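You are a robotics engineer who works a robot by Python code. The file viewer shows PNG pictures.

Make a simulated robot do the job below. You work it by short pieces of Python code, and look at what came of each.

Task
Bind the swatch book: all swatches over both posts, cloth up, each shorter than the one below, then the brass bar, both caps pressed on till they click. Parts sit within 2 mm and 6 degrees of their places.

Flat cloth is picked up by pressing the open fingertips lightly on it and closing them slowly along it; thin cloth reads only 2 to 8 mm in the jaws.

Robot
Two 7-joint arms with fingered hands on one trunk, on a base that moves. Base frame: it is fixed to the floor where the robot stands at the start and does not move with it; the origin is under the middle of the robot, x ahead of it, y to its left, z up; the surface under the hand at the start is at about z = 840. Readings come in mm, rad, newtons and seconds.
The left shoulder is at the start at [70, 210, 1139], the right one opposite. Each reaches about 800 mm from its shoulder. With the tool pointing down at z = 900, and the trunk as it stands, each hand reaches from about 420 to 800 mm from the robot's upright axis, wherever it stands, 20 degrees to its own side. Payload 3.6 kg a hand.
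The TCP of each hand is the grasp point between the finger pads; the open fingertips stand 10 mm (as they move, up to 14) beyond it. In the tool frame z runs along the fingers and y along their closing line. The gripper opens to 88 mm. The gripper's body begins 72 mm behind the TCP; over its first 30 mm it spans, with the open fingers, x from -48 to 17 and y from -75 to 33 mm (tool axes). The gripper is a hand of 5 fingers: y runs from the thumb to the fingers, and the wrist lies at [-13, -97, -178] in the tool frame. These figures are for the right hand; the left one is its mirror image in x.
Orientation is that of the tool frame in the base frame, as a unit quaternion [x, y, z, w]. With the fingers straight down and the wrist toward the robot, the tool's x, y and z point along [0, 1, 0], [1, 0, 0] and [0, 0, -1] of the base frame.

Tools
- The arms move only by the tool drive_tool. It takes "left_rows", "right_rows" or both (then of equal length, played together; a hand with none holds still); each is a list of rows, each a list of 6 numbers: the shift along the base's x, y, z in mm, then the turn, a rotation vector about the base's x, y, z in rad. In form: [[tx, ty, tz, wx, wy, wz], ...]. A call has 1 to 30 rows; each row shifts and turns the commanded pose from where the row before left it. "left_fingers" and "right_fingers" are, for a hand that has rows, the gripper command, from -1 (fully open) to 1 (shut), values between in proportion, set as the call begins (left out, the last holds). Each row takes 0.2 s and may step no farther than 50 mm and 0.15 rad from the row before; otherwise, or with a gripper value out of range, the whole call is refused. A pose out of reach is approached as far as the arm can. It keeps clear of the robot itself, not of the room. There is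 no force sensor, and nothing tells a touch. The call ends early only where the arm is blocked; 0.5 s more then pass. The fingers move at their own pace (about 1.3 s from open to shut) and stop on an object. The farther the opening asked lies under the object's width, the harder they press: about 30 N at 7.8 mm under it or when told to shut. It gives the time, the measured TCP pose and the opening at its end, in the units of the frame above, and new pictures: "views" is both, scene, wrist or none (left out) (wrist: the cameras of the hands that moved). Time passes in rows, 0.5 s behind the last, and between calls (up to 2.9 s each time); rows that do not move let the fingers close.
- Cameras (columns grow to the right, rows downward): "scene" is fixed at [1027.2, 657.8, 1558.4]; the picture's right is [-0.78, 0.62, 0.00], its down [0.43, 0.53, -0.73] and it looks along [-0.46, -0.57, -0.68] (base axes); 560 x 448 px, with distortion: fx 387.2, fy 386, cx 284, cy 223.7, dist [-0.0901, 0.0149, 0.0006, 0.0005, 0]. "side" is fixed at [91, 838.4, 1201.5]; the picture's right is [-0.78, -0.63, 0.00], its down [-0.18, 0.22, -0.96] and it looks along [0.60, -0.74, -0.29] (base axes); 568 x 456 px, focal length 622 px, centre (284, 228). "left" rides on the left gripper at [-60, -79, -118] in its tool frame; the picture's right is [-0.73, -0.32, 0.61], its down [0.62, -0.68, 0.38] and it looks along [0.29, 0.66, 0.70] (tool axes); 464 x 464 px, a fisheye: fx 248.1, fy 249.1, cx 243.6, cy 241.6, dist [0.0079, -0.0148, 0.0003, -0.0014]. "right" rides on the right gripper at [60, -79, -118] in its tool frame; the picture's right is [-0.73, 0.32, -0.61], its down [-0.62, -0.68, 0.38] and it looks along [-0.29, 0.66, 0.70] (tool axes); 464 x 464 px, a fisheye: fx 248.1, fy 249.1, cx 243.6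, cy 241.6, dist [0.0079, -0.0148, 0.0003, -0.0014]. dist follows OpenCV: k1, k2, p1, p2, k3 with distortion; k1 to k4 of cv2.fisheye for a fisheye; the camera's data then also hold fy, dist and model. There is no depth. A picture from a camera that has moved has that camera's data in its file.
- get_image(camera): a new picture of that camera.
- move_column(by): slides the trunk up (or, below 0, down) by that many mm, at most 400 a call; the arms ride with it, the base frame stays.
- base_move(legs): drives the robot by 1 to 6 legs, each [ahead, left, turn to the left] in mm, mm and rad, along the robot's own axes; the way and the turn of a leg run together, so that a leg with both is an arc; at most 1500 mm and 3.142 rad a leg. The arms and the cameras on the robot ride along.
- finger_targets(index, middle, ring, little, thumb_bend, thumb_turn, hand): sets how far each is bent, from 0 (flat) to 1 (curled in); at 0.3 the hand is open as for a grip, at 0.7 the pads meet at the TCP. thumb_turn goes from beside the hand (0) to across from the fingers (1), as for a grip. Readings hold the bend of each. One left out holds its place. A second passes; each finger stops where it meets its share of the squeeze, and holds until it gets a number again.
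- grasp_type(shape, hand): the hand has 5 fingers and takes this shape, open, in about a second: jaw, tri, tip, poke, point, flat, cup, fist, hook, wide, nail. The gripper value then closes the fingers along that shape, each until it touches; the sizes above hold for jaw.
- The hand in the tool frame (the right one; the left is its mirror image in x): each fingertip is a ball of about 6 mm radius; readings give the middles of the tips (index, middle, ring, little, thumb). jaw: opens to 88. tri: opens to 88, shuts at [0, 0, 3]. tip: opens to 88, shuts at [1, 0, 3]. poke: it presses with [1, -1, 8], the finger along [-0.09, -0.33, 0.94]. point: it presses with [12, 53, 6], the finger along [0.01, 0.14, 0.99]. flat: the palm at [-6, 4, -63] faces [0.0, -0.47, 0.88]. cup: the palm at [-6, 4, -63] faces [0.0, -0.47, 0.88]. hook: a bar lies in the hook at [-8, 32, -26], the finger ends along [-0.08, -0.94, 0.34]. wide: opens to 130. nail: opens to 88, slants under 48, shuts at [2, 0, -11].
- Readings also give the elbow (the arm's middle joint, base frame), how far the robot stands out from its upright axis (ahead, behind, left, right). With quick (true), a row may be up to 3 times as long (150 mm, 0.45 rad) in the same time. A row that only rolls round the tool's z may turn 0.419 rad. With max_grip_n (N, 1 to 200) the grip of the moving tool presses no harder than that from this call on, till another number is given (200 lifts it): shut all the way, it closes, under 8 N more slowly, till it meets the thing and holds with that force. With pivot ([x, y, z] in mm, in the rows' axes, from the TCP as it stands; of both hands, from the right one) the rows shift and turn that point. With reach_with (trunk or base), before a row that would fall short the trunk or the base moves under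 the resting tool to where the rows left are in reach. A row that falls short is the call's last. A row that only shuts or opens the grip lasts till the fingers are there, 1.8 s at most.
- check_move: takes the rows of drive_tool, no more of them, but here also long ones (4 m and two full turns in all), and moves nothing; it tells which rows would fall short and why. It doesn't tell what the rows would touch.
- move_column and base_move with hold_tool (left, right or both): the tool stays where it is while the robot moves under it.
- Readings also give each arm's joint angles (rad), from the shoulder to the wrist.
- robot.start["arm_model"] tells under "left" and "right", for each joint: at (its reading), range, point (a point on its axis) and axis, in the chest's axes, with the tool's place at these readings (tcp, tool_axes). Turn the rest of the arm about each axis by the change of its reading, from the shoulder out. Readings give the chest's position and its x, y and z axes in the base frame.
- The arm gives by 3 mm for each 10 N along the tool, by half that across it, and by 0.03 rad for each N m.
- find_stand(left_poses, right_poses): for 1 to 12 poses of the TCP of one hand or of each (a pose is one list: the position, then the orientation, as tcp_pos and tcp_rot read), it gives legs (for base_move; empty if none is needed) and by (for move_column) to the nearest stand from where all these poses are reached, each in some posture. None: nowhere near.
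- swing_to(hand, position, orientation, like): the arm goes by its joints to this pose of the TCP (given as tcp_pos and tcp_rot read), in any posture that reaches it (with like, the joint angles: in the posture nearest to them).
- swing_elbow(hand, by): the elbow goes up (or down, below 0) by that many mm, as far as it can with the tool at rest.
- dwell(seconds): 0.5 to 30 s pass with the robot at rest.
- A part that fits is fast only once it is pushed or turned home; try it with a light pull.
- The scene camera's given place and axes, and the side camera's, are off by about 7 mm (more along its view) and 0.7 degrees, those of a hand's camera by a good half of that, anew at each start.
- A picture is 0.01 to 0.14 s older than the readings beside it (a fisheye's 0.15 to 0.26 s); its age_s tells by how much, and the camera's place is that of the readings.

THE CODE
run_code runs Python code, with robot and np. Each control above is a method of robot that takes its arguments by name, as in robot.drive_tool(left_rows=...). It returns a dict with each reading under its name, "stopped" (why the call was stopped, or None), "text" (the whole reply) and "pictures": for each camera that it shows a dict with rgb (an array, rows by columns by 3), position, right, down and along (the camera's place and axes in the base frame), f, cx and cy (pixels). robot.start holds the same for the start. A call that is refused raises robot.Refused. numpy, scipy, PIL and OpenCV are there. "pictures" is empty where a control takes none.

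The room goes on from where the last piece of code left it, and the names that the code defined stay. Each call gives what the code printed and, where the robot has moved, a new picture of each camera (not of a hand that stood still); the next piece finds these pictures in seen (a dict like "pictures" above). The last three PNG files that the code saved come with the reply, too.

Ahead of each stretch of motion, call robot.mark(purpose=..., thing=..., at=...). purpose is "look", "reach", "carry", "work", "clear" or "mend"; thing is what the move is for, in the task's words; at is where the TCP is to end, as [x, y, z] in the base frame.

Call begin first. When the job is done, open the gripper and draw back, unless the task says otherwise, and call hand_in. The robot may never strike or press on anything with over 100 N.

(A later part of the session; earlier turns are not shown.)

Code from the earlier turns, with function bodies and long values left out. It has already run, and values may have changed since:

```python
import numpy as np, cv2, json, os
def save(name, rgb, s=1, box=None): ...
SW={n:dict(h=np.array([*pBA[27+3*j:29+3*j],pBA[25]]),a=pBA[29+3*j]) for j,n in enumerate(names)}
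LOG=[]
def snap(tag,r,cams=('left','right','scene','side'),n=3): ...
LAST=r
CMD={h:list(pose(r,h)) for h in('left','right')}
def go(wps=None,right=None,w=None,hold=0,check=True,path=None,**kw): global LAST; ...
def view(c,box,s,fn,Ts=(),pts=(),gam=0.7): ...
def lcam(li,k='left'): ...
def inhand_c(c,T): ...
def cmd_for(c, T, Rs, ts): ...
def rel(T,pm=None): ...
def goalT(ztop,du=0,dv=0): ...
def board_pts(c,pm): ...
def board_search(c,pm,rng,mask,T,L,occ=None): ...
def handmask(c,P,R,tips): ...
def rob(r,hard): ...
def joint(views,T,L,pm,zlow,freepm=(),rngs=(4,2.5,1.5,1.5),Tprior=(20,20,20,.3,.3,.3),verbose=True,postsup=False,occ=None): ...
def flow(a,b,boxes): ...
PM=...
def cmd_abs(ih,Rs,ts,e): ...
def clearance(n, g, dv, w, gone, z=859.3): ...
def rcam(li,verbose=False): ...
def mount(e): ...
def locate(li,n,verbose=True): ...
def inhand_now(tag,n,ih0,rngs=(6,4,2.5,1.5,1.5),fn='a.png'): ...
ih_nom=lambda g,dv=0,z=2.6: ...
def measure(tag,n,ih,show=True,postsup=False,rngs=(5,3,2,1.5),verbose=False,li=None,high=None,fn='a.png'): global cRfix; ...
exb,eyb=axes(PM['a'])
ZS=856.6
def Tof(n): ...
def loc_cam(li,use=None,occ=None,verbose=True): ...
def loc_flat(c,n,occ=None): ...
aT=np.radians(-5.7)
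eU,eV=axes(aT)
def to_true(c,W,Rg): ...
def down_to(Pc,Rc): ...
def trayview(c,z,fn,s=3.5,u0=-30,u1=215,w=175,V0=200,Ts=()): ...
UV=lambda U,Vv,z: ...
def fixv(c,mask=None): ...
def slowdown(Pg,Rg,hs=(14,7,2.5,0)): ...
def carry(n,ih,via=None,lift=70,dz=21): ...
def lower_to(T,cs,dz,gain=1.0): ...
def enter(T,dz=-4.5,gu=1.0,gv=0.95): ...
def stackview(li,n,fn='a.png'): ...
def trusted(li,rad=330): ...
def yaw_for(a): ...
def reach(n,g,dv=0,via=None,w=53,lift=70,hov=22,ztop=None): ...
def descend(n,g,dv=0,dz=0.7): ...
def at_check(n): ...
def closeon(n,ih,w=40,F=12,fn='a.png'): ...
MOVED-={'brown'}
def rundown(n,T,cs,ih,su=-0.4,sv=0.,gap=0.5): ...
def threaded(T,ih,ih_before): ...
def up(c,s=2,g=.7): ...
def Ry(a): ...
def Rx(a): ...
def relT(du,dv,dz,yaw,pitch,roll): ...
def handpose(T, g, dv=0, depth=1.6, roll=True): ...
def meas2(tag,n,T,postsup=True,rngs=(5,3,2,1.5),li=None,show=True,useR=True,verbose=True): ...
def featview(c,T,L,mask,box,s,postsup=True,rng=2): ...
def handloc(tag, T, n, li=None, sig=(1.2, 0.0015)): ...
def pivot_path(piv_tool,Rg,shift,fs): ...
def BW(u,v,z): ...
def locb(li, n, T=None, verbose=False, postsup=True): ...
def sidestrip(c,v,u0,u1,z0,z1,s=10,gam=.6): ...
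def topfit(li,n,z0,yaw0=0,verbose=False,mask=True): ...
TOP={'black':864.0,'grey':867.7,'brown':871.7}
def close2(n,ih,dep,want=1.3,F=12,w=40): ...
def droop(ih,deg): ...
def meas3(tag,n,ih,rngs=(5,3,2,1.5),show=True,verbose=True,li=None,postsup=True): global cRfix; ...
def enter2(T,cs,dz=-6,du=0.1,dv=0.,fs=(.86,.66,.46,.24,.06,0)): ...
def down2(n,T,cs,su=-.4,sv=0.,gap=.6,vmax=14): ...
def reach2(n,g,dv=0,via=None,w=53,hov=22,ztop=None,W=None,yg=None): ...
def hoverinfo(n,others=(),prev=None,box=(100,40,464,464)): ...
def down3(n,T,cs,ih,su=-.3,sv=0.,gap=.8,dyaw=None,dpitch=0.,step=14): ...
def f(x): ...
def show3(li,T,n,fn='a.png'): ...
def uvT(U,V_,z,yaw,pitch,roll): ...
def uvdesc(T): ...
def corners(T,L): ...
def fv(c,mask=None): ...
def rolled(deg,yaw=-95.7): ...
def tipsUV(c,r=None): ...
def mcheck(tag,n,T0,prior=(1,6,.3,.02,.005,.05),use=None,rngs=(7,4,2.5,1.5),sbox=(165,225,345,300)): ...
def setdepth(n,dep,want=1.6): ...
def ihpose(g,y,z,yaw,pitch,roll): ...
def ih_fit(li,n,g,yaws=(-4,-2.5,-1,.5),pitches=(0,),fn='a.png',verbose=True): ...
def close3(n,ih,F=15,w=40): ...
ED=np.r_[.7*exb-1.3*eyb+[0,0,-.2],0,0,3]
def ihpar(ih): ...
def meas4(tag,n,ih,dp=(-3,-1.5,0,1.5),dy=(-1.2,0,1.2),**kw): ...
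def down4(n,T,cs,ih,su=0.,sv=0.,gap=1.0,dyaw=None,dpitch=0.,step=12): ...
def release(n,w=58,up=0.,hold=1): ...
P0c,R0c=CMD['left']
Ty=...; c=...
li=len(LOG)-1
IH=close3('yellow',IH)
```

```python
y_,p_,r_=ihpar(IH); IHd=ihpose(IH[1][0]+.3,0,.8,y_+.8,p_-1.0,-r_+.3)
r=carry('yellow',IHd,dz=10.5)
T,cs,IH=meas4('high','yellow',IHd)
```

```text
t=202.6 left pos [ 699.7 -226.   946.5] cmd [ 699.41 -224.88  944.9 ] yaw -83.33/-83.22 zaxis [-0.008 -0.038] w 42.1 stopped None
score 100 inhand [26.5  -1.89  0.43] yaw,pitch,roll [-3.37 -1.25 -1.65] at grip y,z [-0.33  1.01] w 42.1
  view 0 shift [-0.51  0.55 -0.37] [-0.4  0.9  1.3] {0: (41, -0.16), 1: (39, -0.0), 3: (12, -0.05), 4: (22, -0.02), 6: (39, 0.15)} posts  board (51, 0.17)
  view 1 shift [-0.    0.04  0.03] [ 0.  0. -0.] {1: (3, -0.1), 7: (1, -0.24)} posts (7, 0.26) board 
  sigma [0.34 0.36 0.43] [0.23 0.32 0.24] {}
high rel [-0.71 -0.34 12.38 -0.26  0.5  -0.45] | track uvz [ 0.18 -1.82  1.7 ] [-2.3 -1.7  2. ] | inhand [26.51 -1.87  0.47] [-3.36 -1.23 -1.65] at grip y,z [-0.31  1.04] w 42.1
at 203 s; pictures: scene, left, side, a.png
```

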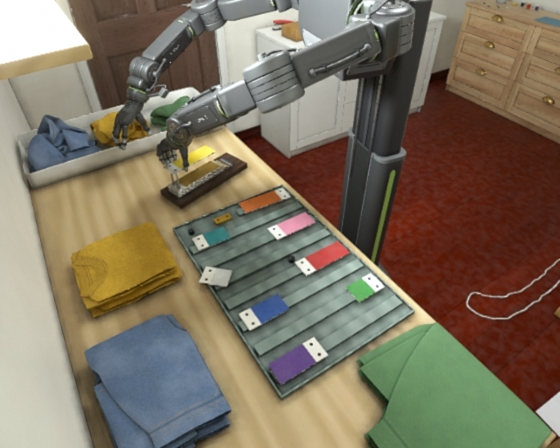

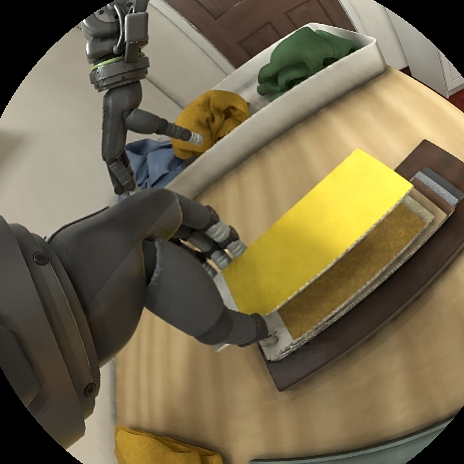

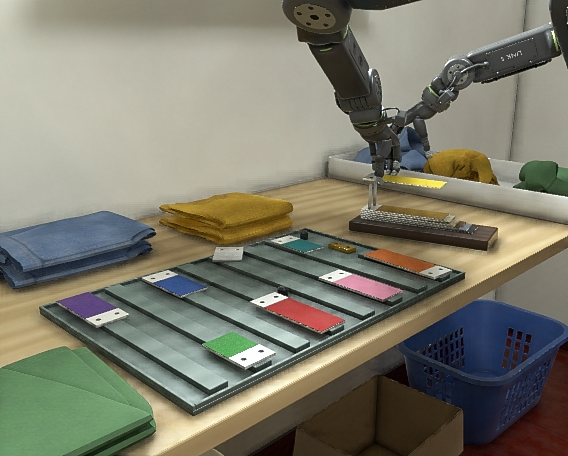

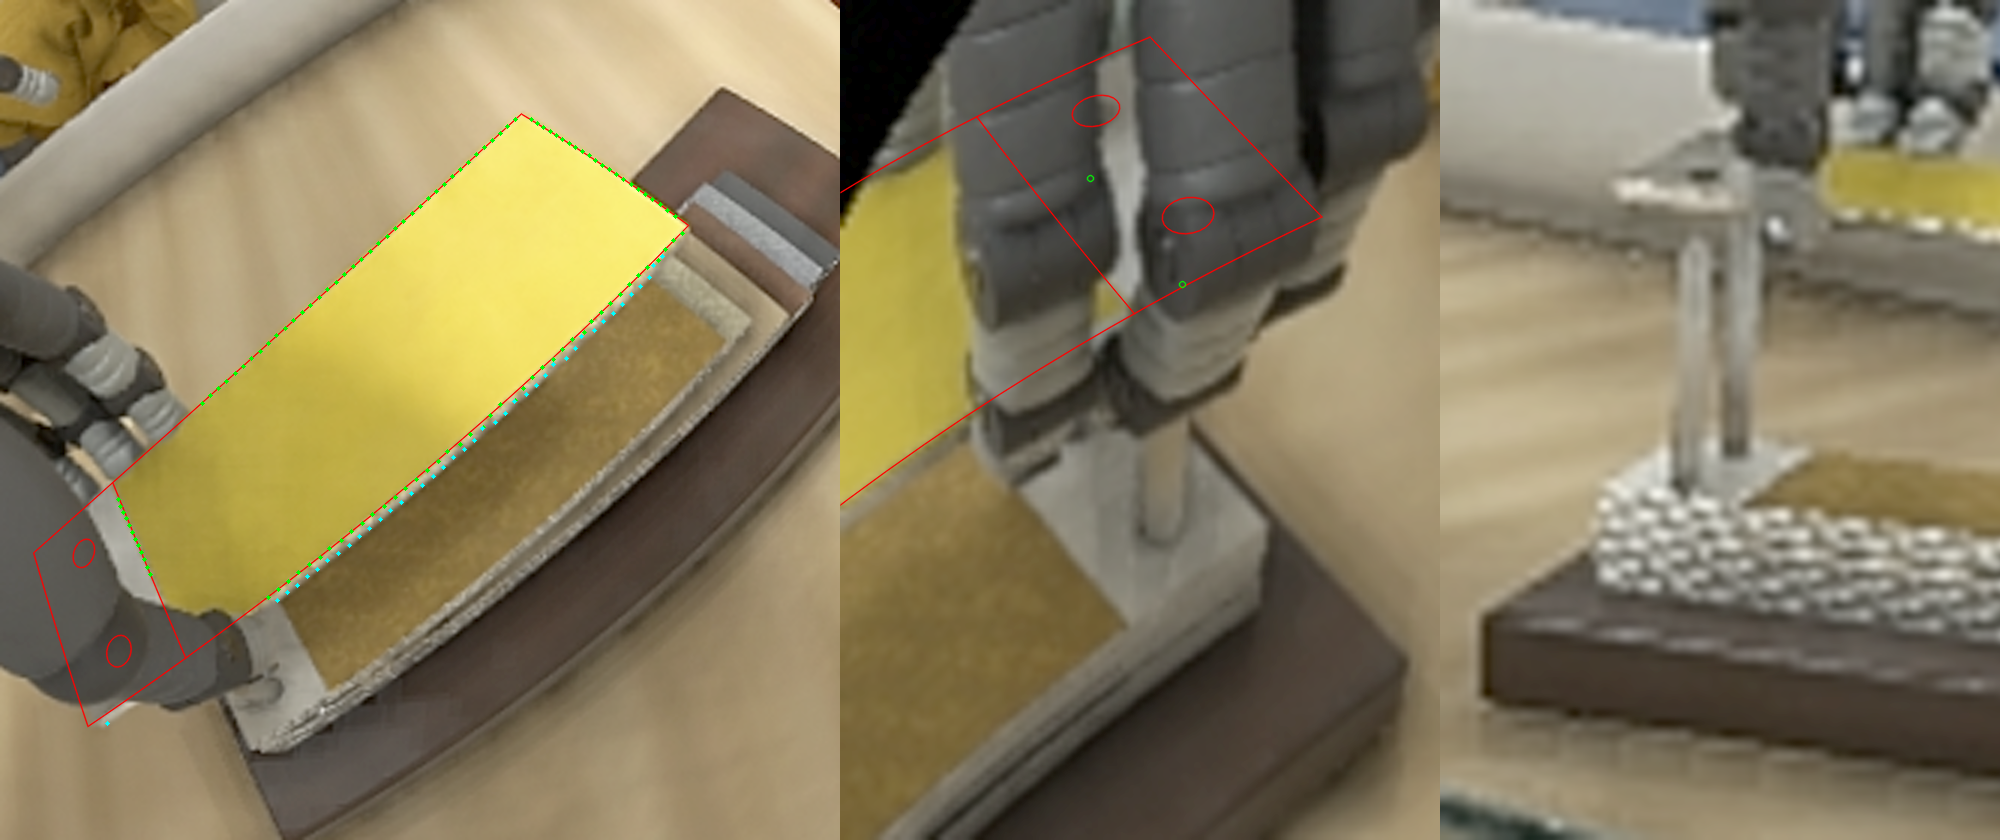

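```python
r=enter2(T,cs,du=-.1,dv=-.35,dz=-7)
T,cs,IH=meas4('in','yellow',IH,dp=(-10,-7,-4,-2,0),dy=(0,1.2))
```

```text
t=204.4 left pos [ 700.  -227.3  928.9] cmd [ 700.05 -224.91  925.75] yaw -82.88/-82.94 zaxis [-0.016 -0.029] w 42.1 stopped None
score 102 inhand [26.43 -1.94  0.29] yaw,pitch,roll [-3.42 -1.49 -1.58] at grip y,z [-0.36  0.98] w 42.1
  view 0 shift [0.65 0.18 0.7 ] [-0.9  0.3  1.7] {0: (40, -0.07), 1: (39, 0.02), 3: (12, -0.0), 4: (22, -0.02), 6: (42, 0.16)} posts  board (45, 0.13)
  view 1 shift [ 0.04 -0.2  -0.15] [-0.1 -0.   0. ] {1: (5, 0.43), 7: (6, 0.13)} posts  board 
  sigma [0.35 0.4  0.44] [0.23 0.33 0.25] {}
in rel [ 0.25 -0.79 -5.6   0.22  0.31 -0.03] | track uvz [ 0.65 -2.52  2.77] [-1.2 -0.8  3.1] | inhand [26.37 -2.08  0.12] [-3.5  -1.59 -1.55] at grip y,z [-0.47  0.85] w 42.1
at 204 s; pictures: scene, left, side, a.png
```

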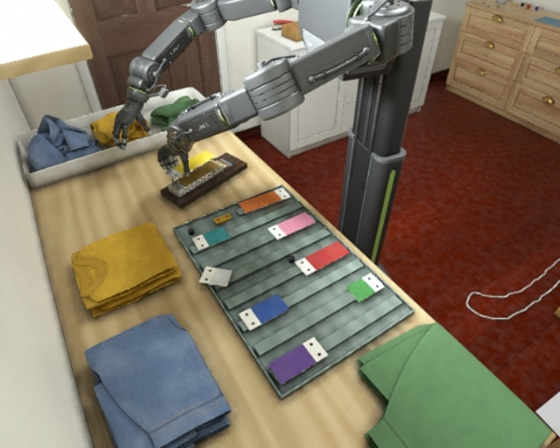

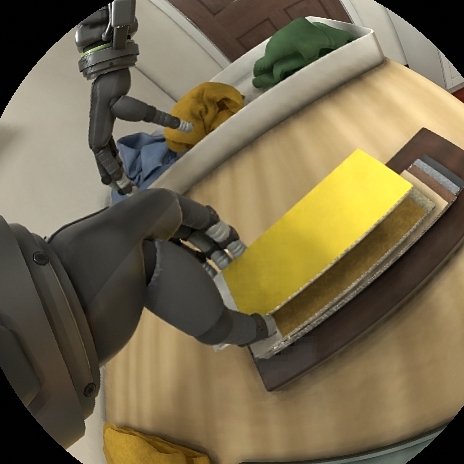

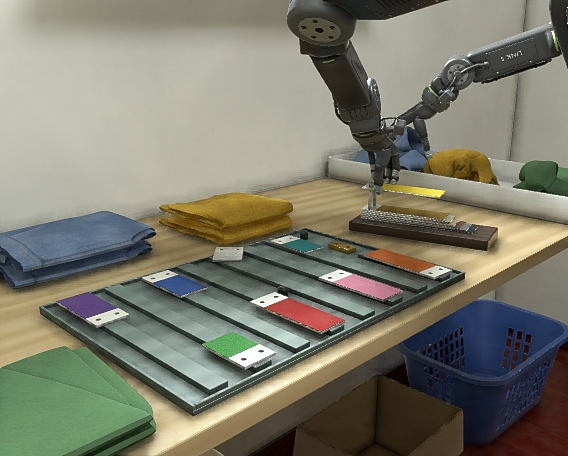

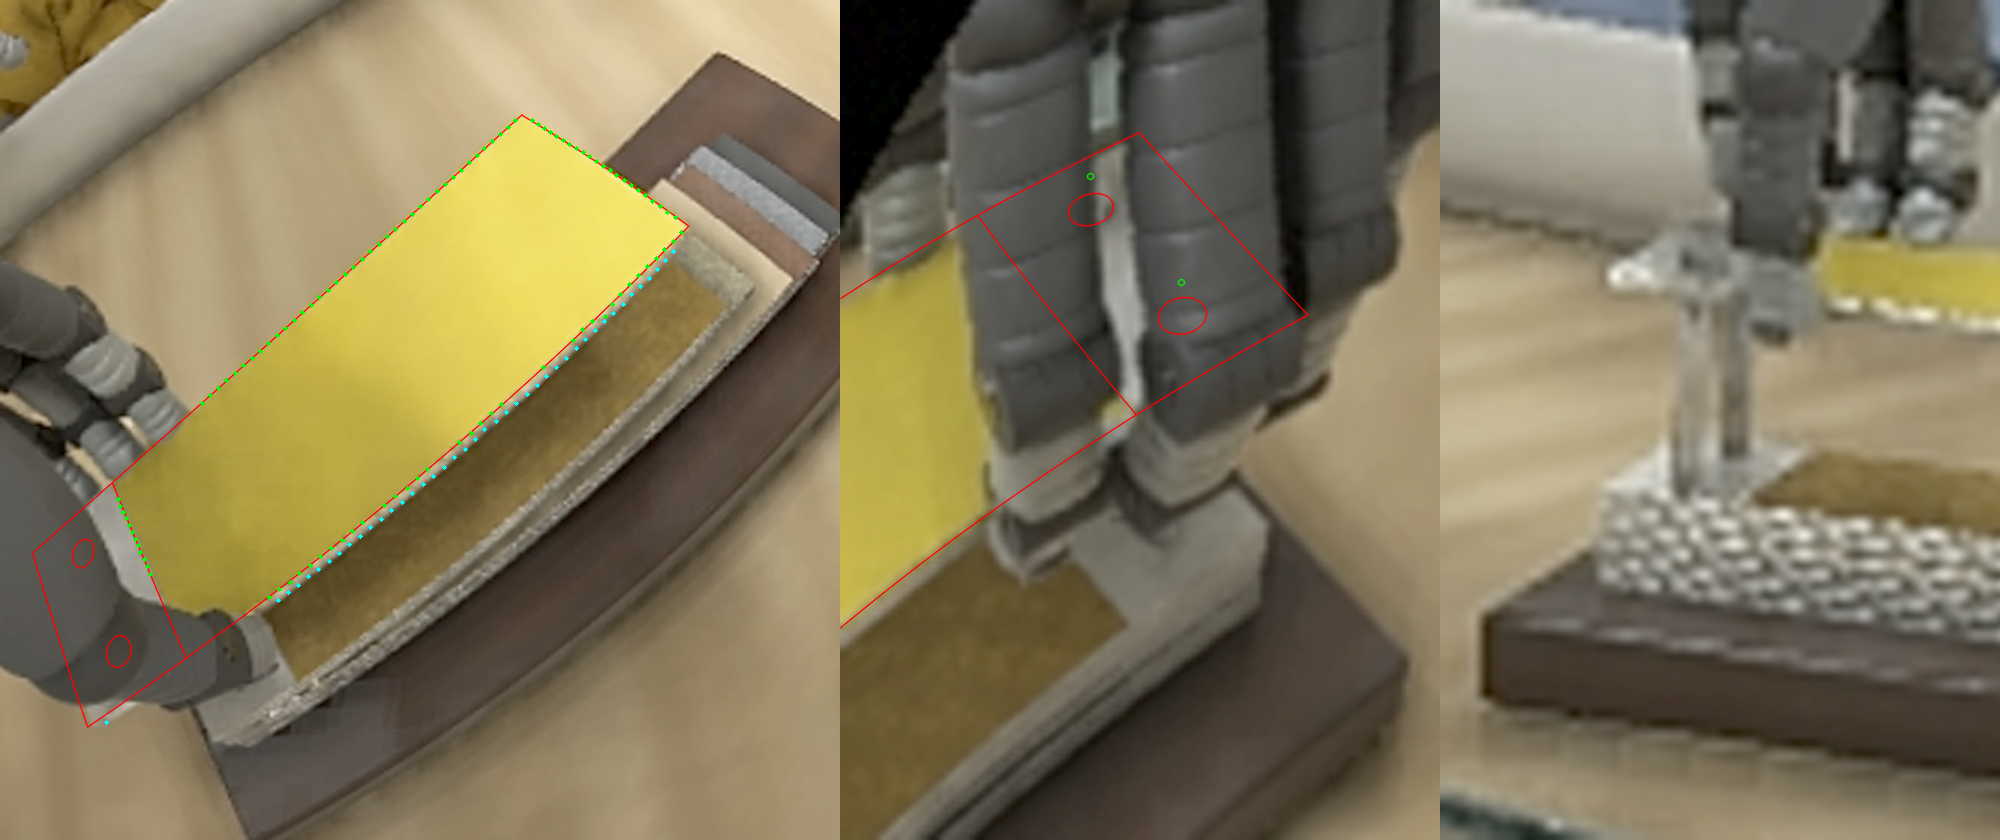

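```python
TOP['mustard']=882.3
r=down4('yellow',T,cs,IH,su=0,sv=.4,dyaw=-.3,gap=.6)
T,cs,IH=meas4('down','yellow',IH,dp=(-4,-2,0,4,10),dy=(0,))
```

```text
down by 34.9
t=206.0 left pos [ 700.8 -226.2  893.2] cmd [ 699.95 -224.38  890.84] yaw -82.87/-83.24 zaxis [-0.016 -0.031] w 36.9 stopped None
score 103 inhand [26.31 -1.21  3.93] yaw,pitch,roll [-5.79 -1.37 -7.39] at grip y,z [1.44 4.56] w 36.9
  view 0 shift [ 0.34  0.05 -1.43] [-0.9 -0.5  1.9] {0: (42, -0.17), 1: (43, 0.02), 3: (14, 0.14), 4: (22, 0.01), 6: (44, 0.28)} posts  board (43, 0.1)
  view 1 shift [ 0.1  -0.45 -0.25] [-0.1 -0.   0. ] {0: (1, 1.5), 1: (11, 0.74), 7: (6, 0.64)} posts  board 
  sigma [0.33 0.43 0.41] [0.2  0.29 0.27] {}
down rel [  0.15  -0.45 -45.06   2.58   0.04   5.81] | track uvz [ 0.66 -1.83  1.95] [-2.9 -2.7 10.6] | inhand [26.39 -1.24  3.92] [-5.73 -1.29 -7.43] at grip y,z [1.4  4.52] w 36.9
at 206 s; pictures: scene, left, side, a.png
```

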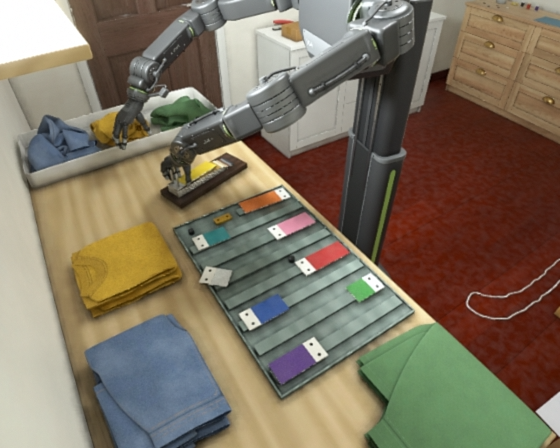

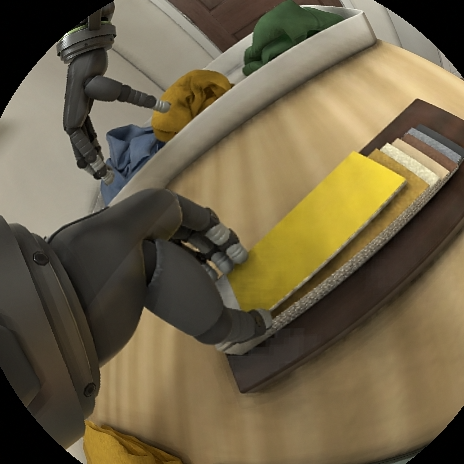

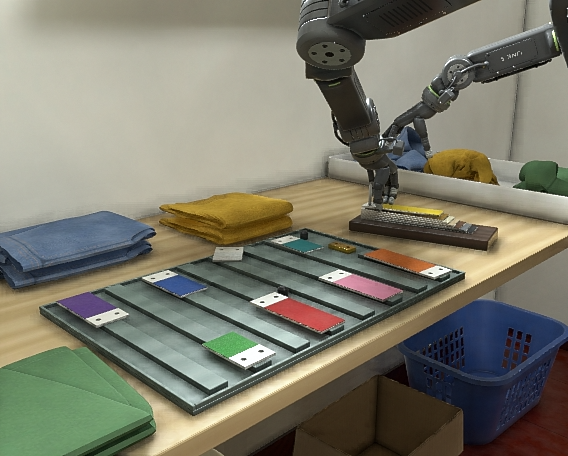

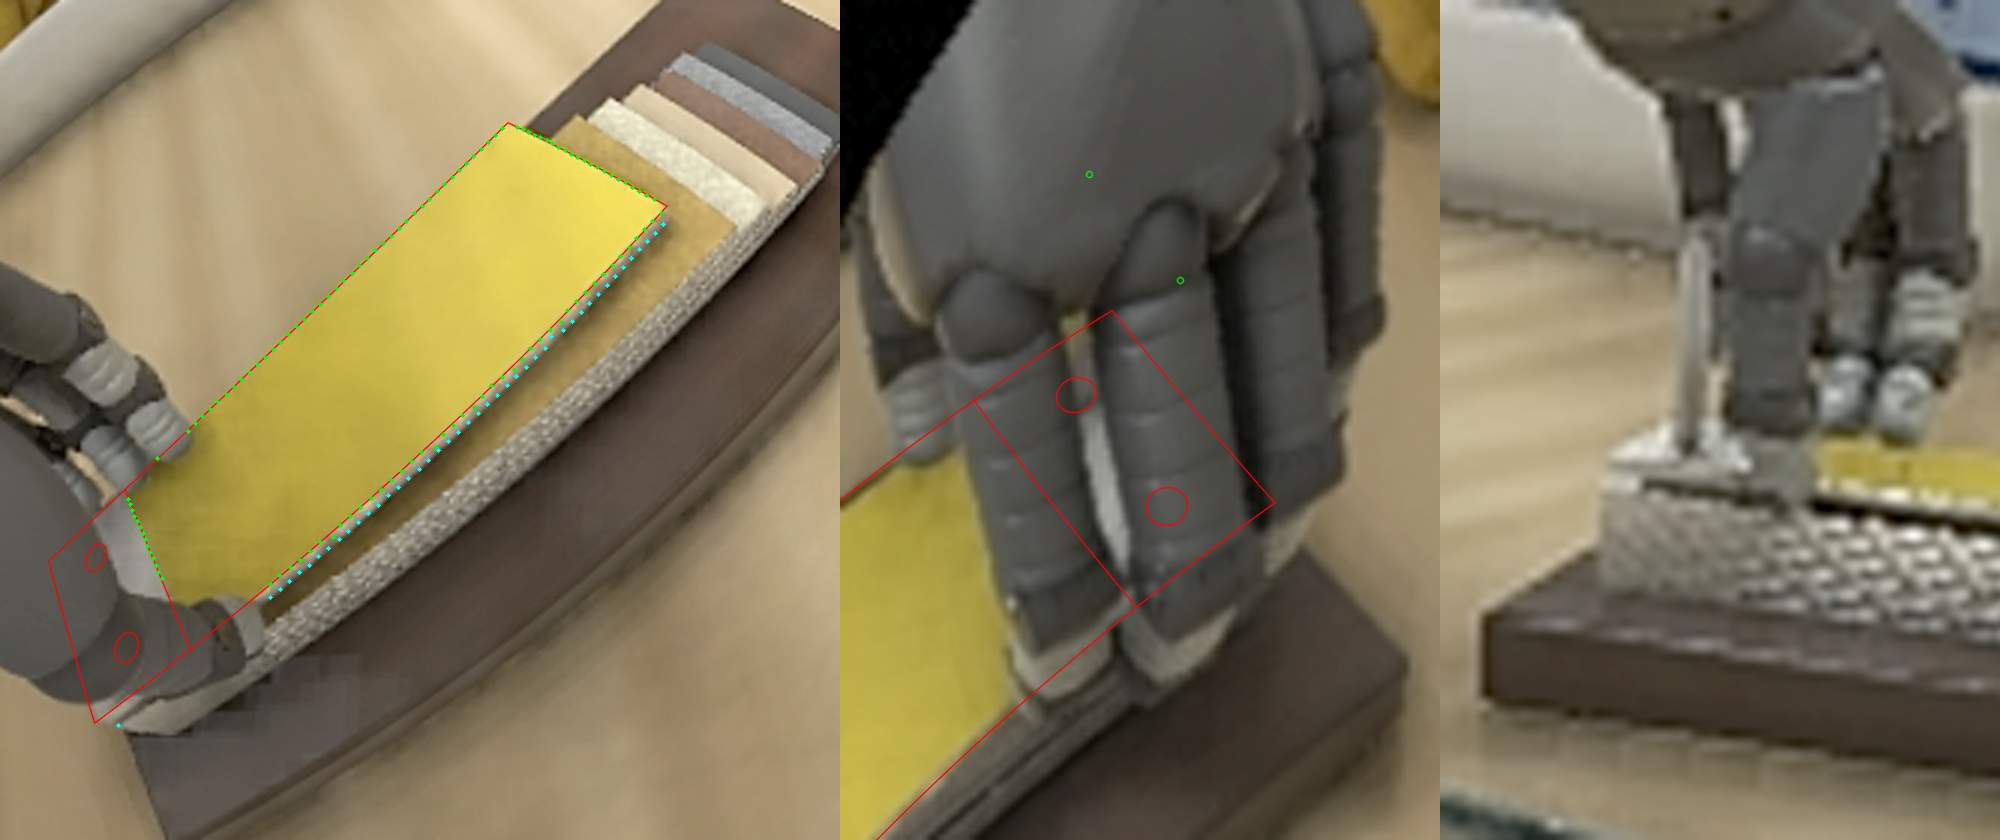

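```python
import inspect
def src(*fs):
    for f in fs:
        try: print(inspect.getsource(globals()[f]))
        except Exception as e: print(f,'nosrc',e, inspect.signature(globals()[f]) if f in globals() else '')
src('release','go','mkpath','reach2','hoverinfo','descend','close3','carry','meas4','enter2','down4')
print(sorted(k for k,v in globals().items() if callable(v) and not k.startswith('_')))
```

```text
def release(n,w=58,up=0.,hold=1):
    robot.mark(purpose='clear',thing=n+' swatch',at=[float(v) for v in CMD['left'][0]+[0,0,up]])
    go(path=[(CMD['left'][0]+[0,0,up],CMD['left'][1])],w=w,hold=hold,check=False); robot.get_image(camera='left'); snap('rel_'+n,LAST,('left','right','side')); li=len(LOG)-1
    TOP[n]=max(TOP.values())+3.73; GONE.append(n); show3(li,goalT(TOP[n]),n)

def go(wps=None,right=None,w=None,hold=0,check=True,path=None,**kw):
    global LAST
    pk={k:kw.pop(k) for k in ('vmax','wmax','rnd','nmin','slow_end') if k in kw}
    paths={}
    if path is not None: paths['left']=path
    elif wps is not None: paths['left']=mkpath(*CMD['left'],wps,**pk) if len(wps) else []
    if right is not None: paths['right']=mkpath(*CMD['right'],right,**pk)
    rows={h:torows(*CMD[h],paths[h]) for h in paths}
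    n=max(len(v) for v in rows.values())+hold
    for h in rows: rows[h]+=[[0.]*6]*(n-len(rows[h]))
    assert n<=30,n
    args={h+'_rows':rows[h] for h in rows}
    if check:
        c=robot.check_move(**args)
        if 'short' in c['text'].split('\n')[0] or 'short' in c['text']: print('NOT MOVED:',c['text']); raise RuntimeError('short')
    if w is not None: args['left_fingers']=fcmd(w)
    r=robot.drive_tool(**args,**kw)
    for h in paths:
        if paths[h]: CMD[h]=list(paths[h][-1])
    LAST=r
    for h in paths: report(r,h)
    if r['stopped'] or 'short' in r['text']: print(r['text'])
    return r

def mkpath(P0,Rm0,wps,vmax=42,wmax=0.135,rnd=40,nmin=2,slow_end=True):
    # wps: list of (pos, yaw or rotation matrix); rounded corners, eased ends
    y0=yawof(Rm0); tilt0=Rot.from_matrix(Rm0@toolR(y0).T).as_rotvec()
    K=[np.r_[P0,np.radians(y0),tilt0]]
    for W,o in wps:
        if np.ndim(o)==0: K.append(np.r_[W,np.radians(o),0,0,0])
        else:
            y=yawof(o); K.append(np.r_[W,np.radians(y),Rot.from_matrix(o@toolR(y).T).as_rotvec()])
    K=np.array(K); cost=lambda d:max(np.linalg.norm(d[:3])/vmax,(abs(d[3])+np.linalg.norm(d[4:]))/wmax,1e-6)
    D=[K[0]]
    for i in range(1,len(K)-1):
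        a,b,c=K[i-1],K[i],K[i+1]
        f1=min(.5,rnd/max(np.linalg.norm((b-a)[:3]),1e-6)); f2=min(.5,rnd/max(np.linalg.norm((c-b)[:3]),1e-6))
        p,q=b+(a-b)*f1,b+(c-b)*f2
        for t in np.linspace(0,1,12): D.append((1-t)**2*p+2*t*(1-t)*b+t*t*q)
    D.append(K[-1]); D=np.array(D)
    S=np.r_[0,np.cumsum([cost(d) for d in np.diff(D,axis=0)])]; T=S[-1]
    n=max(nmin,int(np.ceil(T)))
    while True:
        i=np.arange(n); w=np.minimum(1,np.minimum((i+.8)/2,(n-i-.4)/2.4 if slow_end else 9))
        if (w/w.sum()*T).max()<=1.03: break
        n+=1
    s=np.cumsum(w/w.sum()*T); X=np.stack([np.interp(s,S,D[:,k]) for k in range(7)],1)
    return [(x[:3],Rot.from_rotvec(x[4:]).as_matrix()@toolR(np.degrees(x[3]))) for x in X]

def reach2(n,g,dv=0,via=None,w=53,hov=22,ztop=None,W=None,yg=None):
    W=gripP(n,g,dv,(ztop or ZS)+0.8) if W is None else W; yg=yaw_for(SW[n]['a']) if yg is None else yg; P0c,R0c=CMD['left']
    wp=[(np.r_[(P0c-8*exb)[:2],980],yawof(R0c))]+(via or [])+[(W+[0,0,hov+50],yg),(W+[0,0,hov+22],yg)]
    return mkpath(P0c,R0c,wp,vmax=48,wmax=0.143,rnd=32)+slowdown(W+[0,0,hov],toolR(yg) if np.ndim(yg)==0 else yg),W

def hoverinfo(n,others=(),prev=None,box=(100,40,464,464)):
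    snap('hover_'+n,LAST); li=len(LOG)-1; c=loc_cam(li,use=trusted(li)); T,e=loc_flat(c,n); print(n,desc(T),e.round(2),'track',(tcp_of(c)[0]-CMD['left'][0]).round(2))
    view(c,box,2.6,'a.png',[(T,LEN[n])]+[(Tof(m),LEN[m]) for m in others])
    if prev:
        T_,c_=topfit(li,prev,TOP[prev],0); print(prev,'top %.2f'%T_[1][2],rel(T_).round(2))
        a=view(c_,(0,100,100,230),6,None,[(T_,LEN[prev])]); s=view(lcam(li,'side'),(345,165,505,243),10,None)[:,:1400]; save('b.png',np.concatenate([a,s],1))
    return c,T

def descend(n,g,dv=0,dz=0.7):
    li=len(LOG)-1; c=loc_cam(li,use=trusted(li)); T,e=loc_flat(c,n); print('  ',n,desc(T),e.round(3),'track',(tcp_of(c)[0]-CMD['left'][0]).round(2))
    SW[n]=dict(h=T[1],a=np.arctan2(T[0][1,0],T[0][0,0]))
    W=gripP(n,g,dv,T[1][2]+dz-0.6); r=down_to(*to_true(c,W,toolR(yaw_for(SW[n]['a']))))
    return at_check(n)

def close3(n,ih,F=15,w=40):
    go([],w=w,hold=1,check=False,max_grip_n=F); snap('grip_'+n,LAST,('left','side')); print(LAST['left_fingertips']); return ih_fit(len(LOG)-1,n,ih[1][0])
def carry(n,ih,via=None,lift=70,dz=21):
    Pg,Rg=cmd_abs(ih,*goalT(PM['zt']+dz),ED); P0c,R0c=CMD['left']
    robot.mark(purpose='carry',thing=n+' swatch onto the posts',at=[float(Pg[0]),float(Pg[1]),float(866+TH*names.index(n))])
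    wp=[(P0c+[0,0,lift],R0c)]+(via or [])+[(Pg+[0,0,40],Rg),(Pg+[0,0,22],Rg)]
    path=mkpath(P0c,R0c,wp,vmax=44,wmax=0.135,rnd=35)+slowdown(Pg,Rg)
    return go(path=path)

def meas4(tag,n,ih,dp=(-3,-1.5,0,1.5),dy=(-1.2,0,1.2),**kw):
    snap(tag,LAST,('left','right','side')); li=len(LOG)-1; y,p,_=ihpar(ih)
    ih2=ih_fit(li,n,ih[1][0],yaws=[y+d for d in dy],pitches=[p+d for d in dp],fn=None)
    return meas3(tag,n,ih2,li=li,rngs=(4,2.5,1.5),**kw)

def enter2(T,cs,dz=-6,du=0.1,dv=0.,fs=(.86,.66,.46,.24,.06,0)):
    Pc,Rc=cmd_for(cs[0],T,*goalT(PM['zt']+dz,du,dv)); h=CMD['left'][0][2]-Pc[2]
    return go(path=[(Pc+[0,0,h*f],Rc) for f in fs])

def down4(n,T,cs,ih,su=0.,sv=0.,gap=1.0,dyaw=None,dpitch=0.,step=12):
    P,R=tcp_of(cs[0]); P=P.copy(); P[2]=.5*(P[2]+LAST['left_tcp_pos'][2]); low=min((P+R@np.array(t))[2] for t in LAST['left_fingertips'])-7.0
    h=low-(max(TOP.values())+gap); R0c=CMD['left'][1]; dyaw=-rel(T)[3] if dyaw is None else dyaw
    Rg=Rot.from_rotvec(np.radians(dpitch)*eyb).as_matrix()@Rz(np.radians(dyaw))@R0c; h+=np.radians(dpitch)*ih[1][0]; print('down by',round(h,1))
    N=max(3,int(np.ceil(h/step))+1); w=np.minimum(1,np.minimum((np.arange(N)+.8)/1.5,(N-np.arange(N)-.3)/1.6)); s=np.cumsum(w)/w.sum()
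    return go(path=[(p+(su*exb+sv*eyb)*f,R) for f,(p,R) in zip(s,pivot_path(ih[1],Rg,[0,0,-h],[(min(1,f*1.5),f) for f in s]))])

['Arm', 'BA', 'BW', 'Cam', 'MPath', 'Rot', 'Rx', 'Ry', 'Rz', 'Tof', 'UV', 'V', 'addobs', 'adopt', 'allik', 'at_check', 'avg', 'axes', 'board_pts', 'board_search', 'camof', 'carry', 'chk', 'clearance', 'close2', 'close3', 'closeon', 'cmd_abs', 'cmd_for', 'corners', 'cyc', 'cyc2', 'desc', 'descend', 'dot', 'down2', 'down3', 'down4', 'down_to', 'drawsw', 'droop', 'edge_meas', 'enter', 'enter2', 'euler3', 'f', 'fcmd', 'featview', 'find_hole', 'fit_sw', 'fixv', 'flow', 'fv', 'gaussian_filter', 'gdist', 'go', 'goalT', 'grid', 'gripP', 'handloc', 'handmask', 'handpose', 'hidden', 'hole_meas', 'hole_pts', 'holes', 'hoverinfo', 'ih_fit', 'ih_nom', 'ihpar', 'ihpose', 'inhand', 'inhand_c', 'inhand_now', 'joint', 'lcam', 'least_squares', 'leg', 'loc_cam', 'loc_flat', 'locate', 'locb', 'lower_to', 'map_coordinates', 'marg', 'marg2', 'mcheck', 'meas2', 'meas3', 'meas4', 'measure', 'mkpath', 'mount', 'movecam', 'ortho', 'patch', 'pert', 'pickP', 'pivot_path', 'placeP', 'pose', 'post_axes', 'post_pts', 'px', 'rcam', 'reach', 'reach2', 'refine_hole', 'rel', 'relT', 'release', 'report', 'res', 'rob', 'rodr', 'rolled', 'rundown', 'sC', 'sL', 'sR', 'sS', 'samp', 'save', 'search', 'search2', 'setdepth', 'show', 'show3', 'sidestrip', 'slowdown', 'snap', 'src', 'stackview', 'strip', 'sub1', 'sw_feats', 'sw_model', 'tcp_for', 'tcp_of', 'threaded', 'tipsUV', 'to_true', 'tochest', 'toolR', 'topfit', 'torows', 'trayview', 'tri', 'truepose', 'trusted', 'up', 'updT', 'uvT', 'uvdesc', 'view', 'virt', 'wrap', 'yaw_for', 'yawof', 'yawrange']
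at 206 s; pictures: none, as the robot has not moved
```

```python
release('yellow',w=60,up=1.5)
li=len(LOG)-1
T,cs=locb(li,'yellow',goalT(TOP['yellow']))
print(LAST['left_fingertips'])
view(lcam(li,'side'),(345,165,505,243),10,'b.png')
```

```text
t=207.1 left pos [ 701.2 -227.7  892.7] cmd [ 699.95 -224.38  892.34] yaw -82.87/-83.24 zaxis [-0.018 -0.031] w 60.8 stopped None
top [  0.14  -0.56 -46.84   1.8    0.     0.27] hand uvz [-25.48  -1.9  893.12] track [ 2.   -3.32  0.78]
[[-4.5, 36.6, 3.0], [9.5, 35.8, 3.4], [23.2, 36.1, -0.1], [35.3, 37.0, -11.1], [0.6, -37.1, 3.1]]
at 207 s; pictures: scene, left, side, a.png, b.png
```

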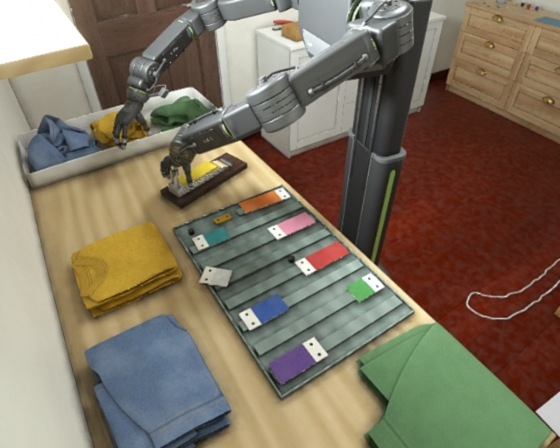

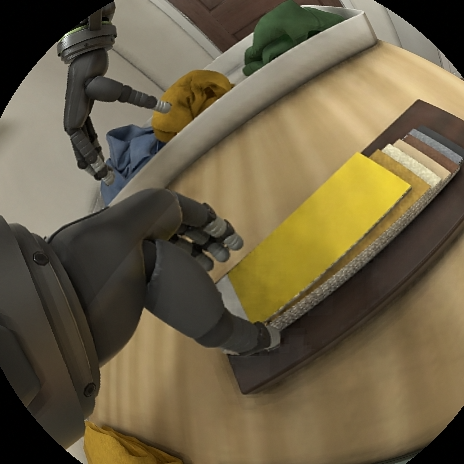

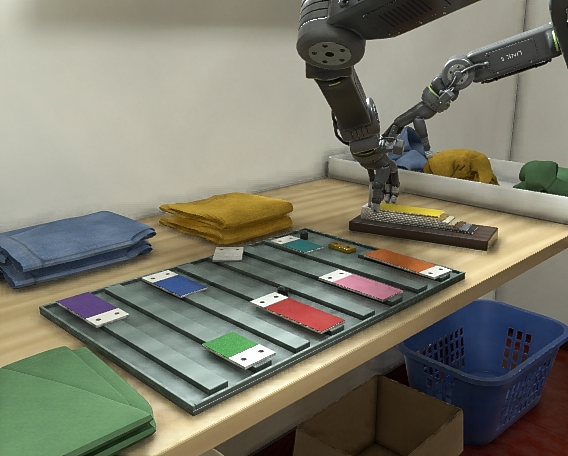

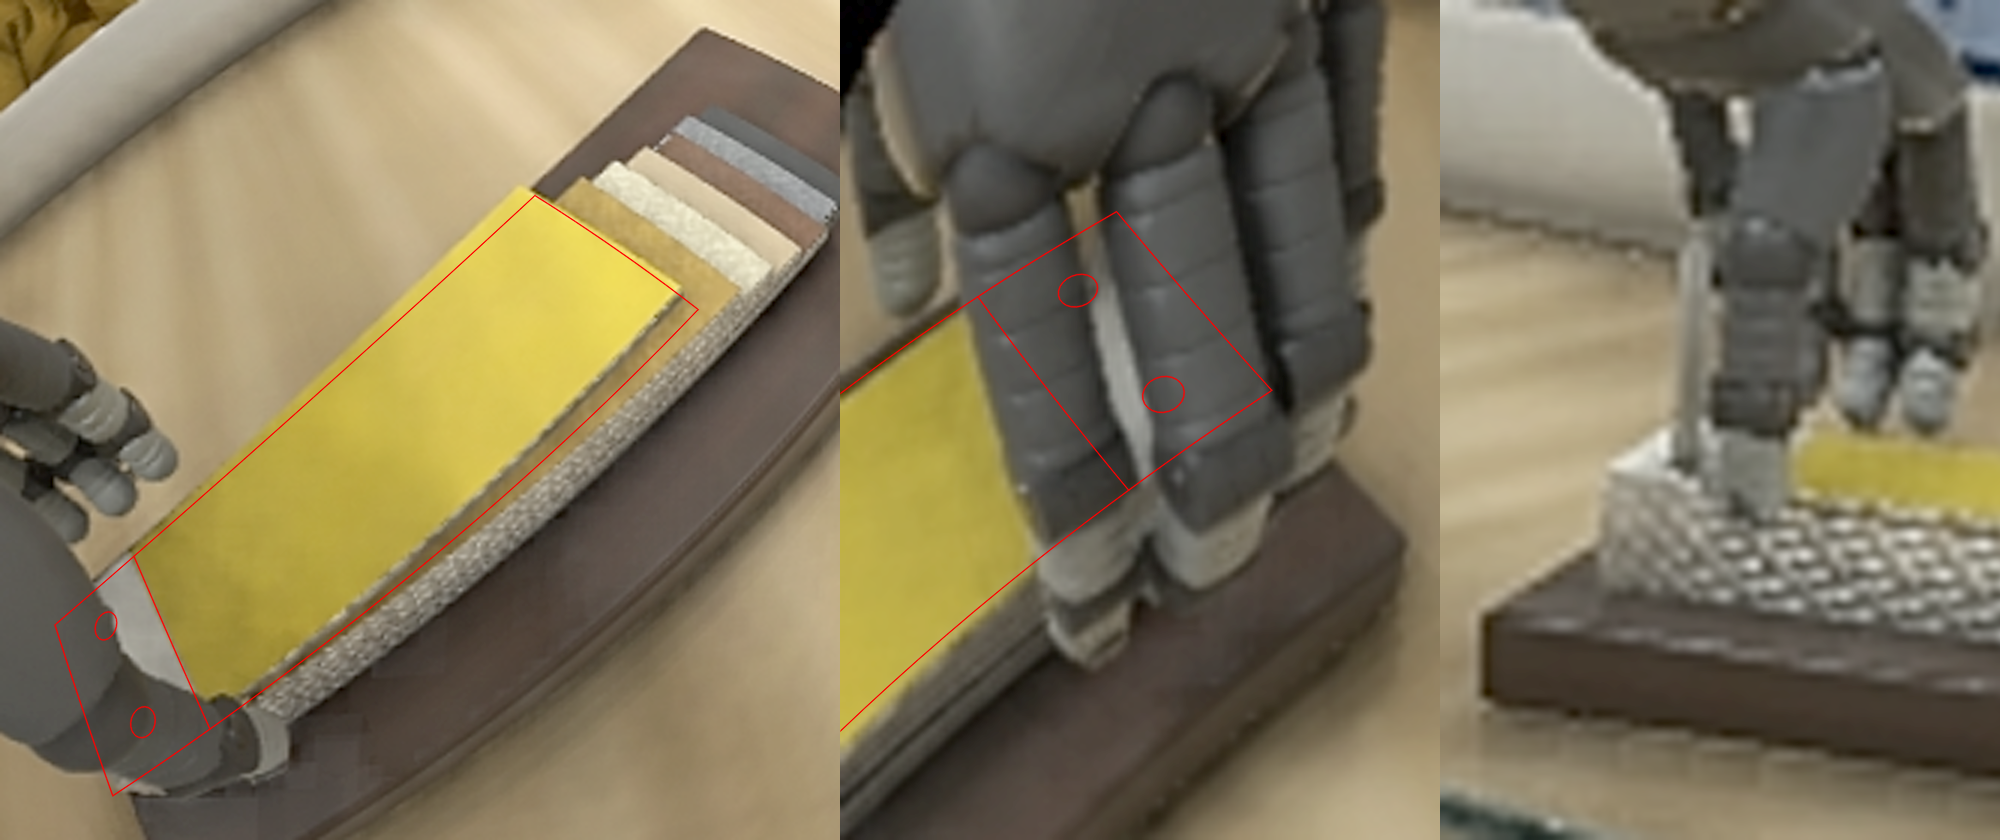

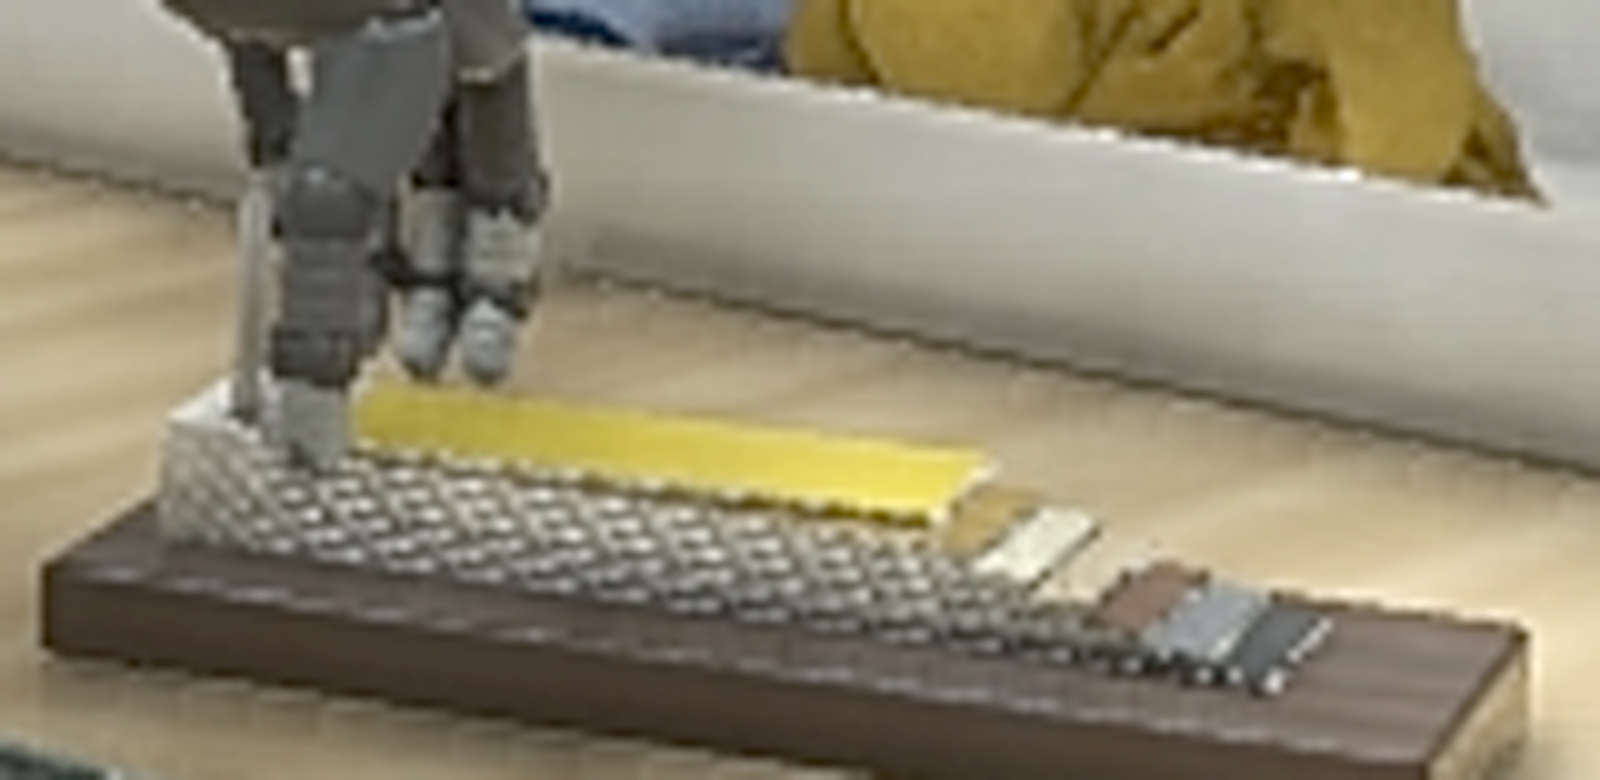

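```python
Pq=BW(-118,-0.8,884.0)-ED[:3]
robot.mark(purpose='work',thing='square the swatches on the posts',at=[float(v) for v in Pq])
yb=yaw_for(PM['a'])
go([(BW(-60,-0.8,890)-ED[:3],yb),(Pq,yb)],w=68,vmax=30)
snap('sq2',LAST,('left','right','side')); li=len(LOG)-1
T,cs=locb(li,'yellow',T)
show3(li,T,'yellow')
```

```text
t=208.7 left pos [ 608.8 -245.4  886.6] cmd [ 609.86 -242.38  884.2 ] yaw -79.22/-79.46 zaxis [0.004 0.004] w 68.4 stopped None
top [ -0.15  -0.29 -47.11   1.93  -0.19   0.01] hand uvz [-118.04   -2.36  885.03] track [ 1.17 -2.7   0.83]
at 209 s; pictures: scene, left, side, a.png
```

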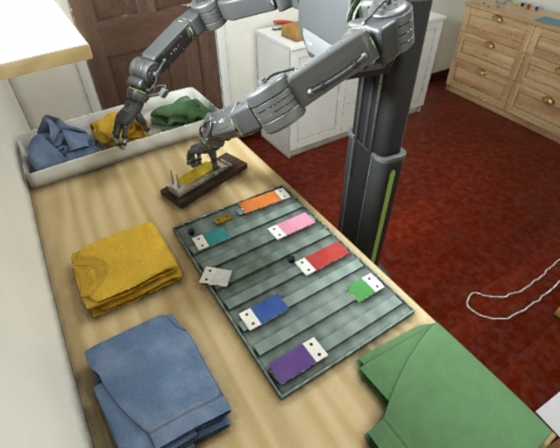

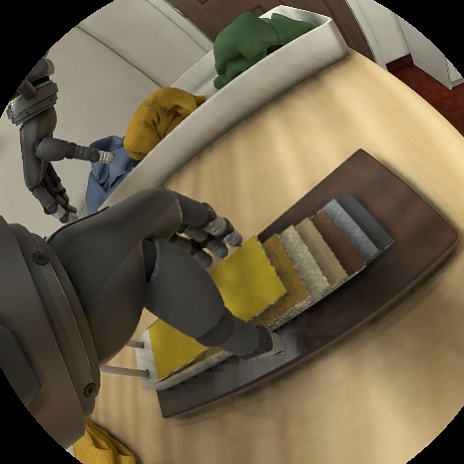

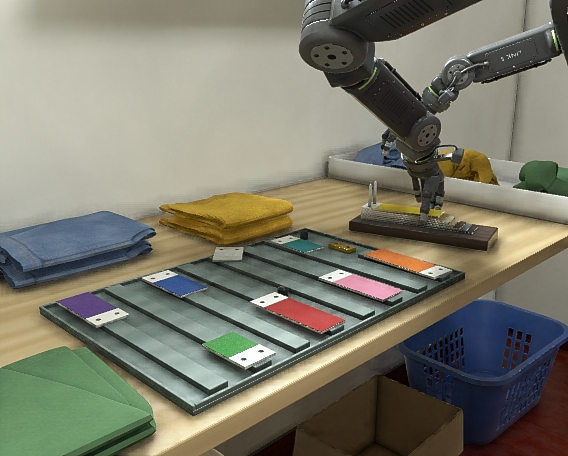

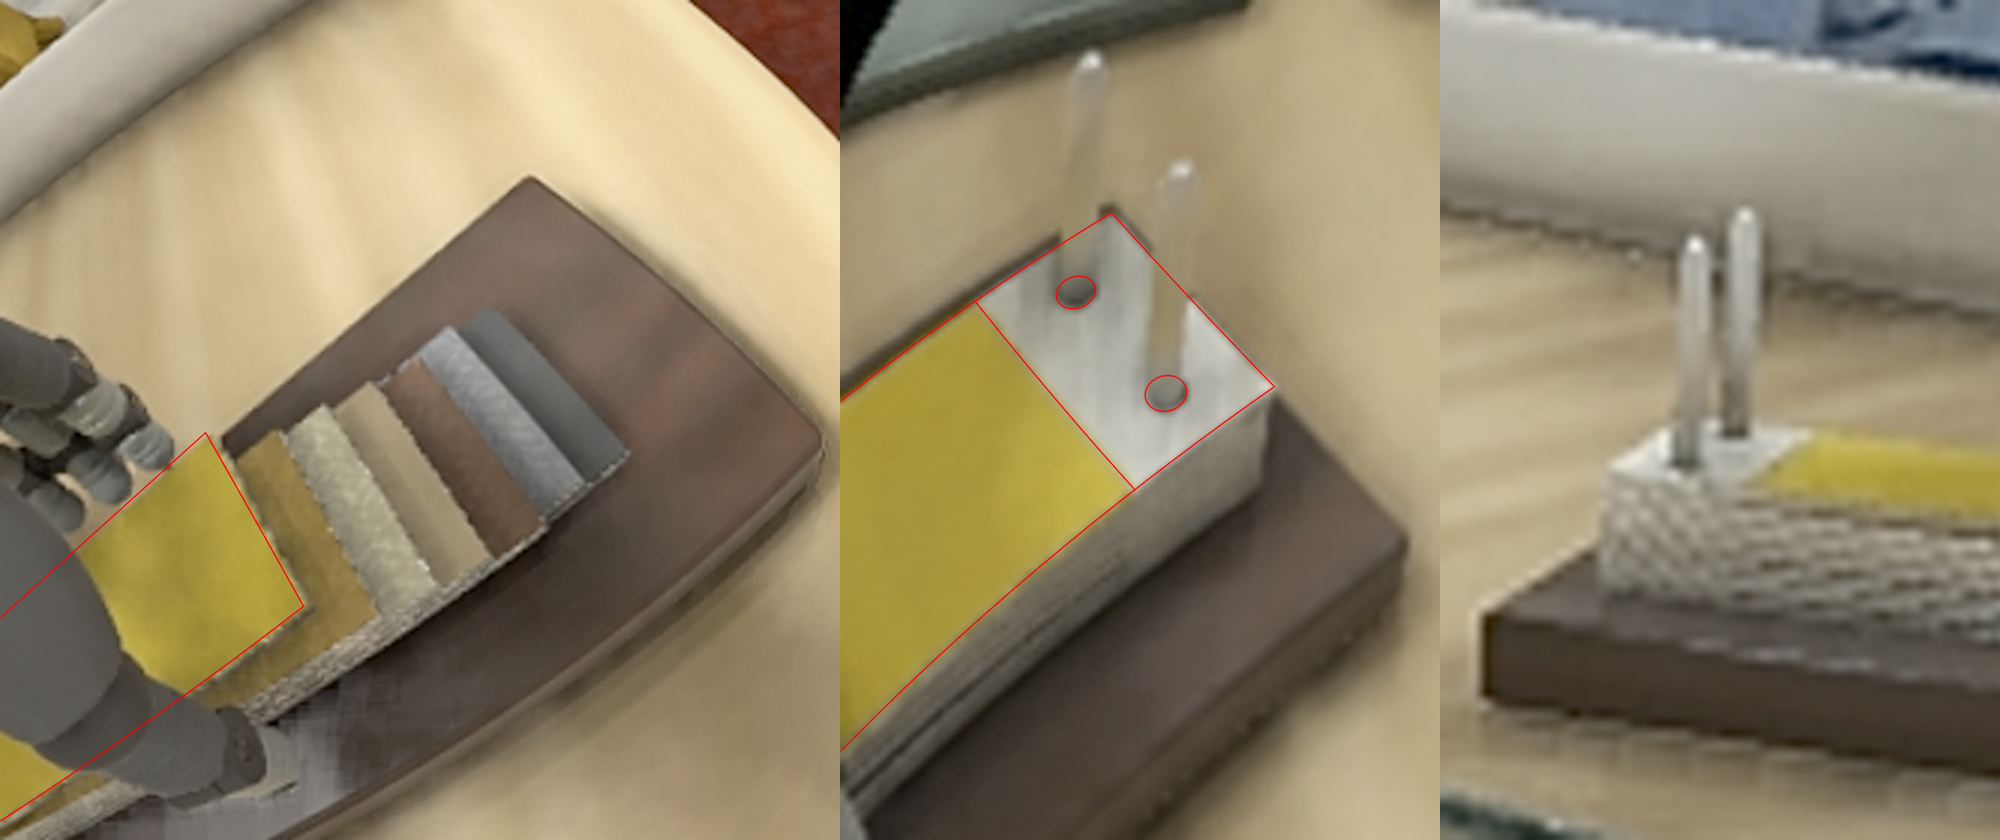

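```python
P,R=CMD['left']
go(path=[(P+2.0*eyb+[0,0,-1.0],R)],w=43,hold=3,check=False,max_grip_n=8)
snap('sq2b',LAST,('left','right','side')); li=len(LOG)-1
T,cs=locb(li,'yellow',relT(0,0,-47.1,0.5,0,0))
print(LAST['left_fingertips'])
show3(li,T,'yellow')
```

```text
t=210.3 left pos [ 608.1 -243.5  886.1] cmd [ 609.5  -240.41  883.2 ] yaw -79.22/-79.46 zaxis [0.004 0.004] w 41.5 stopped None
top [  0.48   0.02 -46.47   0.93  -1.03   0.31] hand uvz [-121.21   -1.44  885.18] track [-1.75 -4.34  1.98]
[[-4.7, 26.2, 3.0], [8.4, 28.7, 4.0], [22.9, 24.5, -0.1], [34.6, 25.3, -10.1], [-0.2, -26.8, 3.0]]
at 212 s; pictures: scene, left, side, a.png
```

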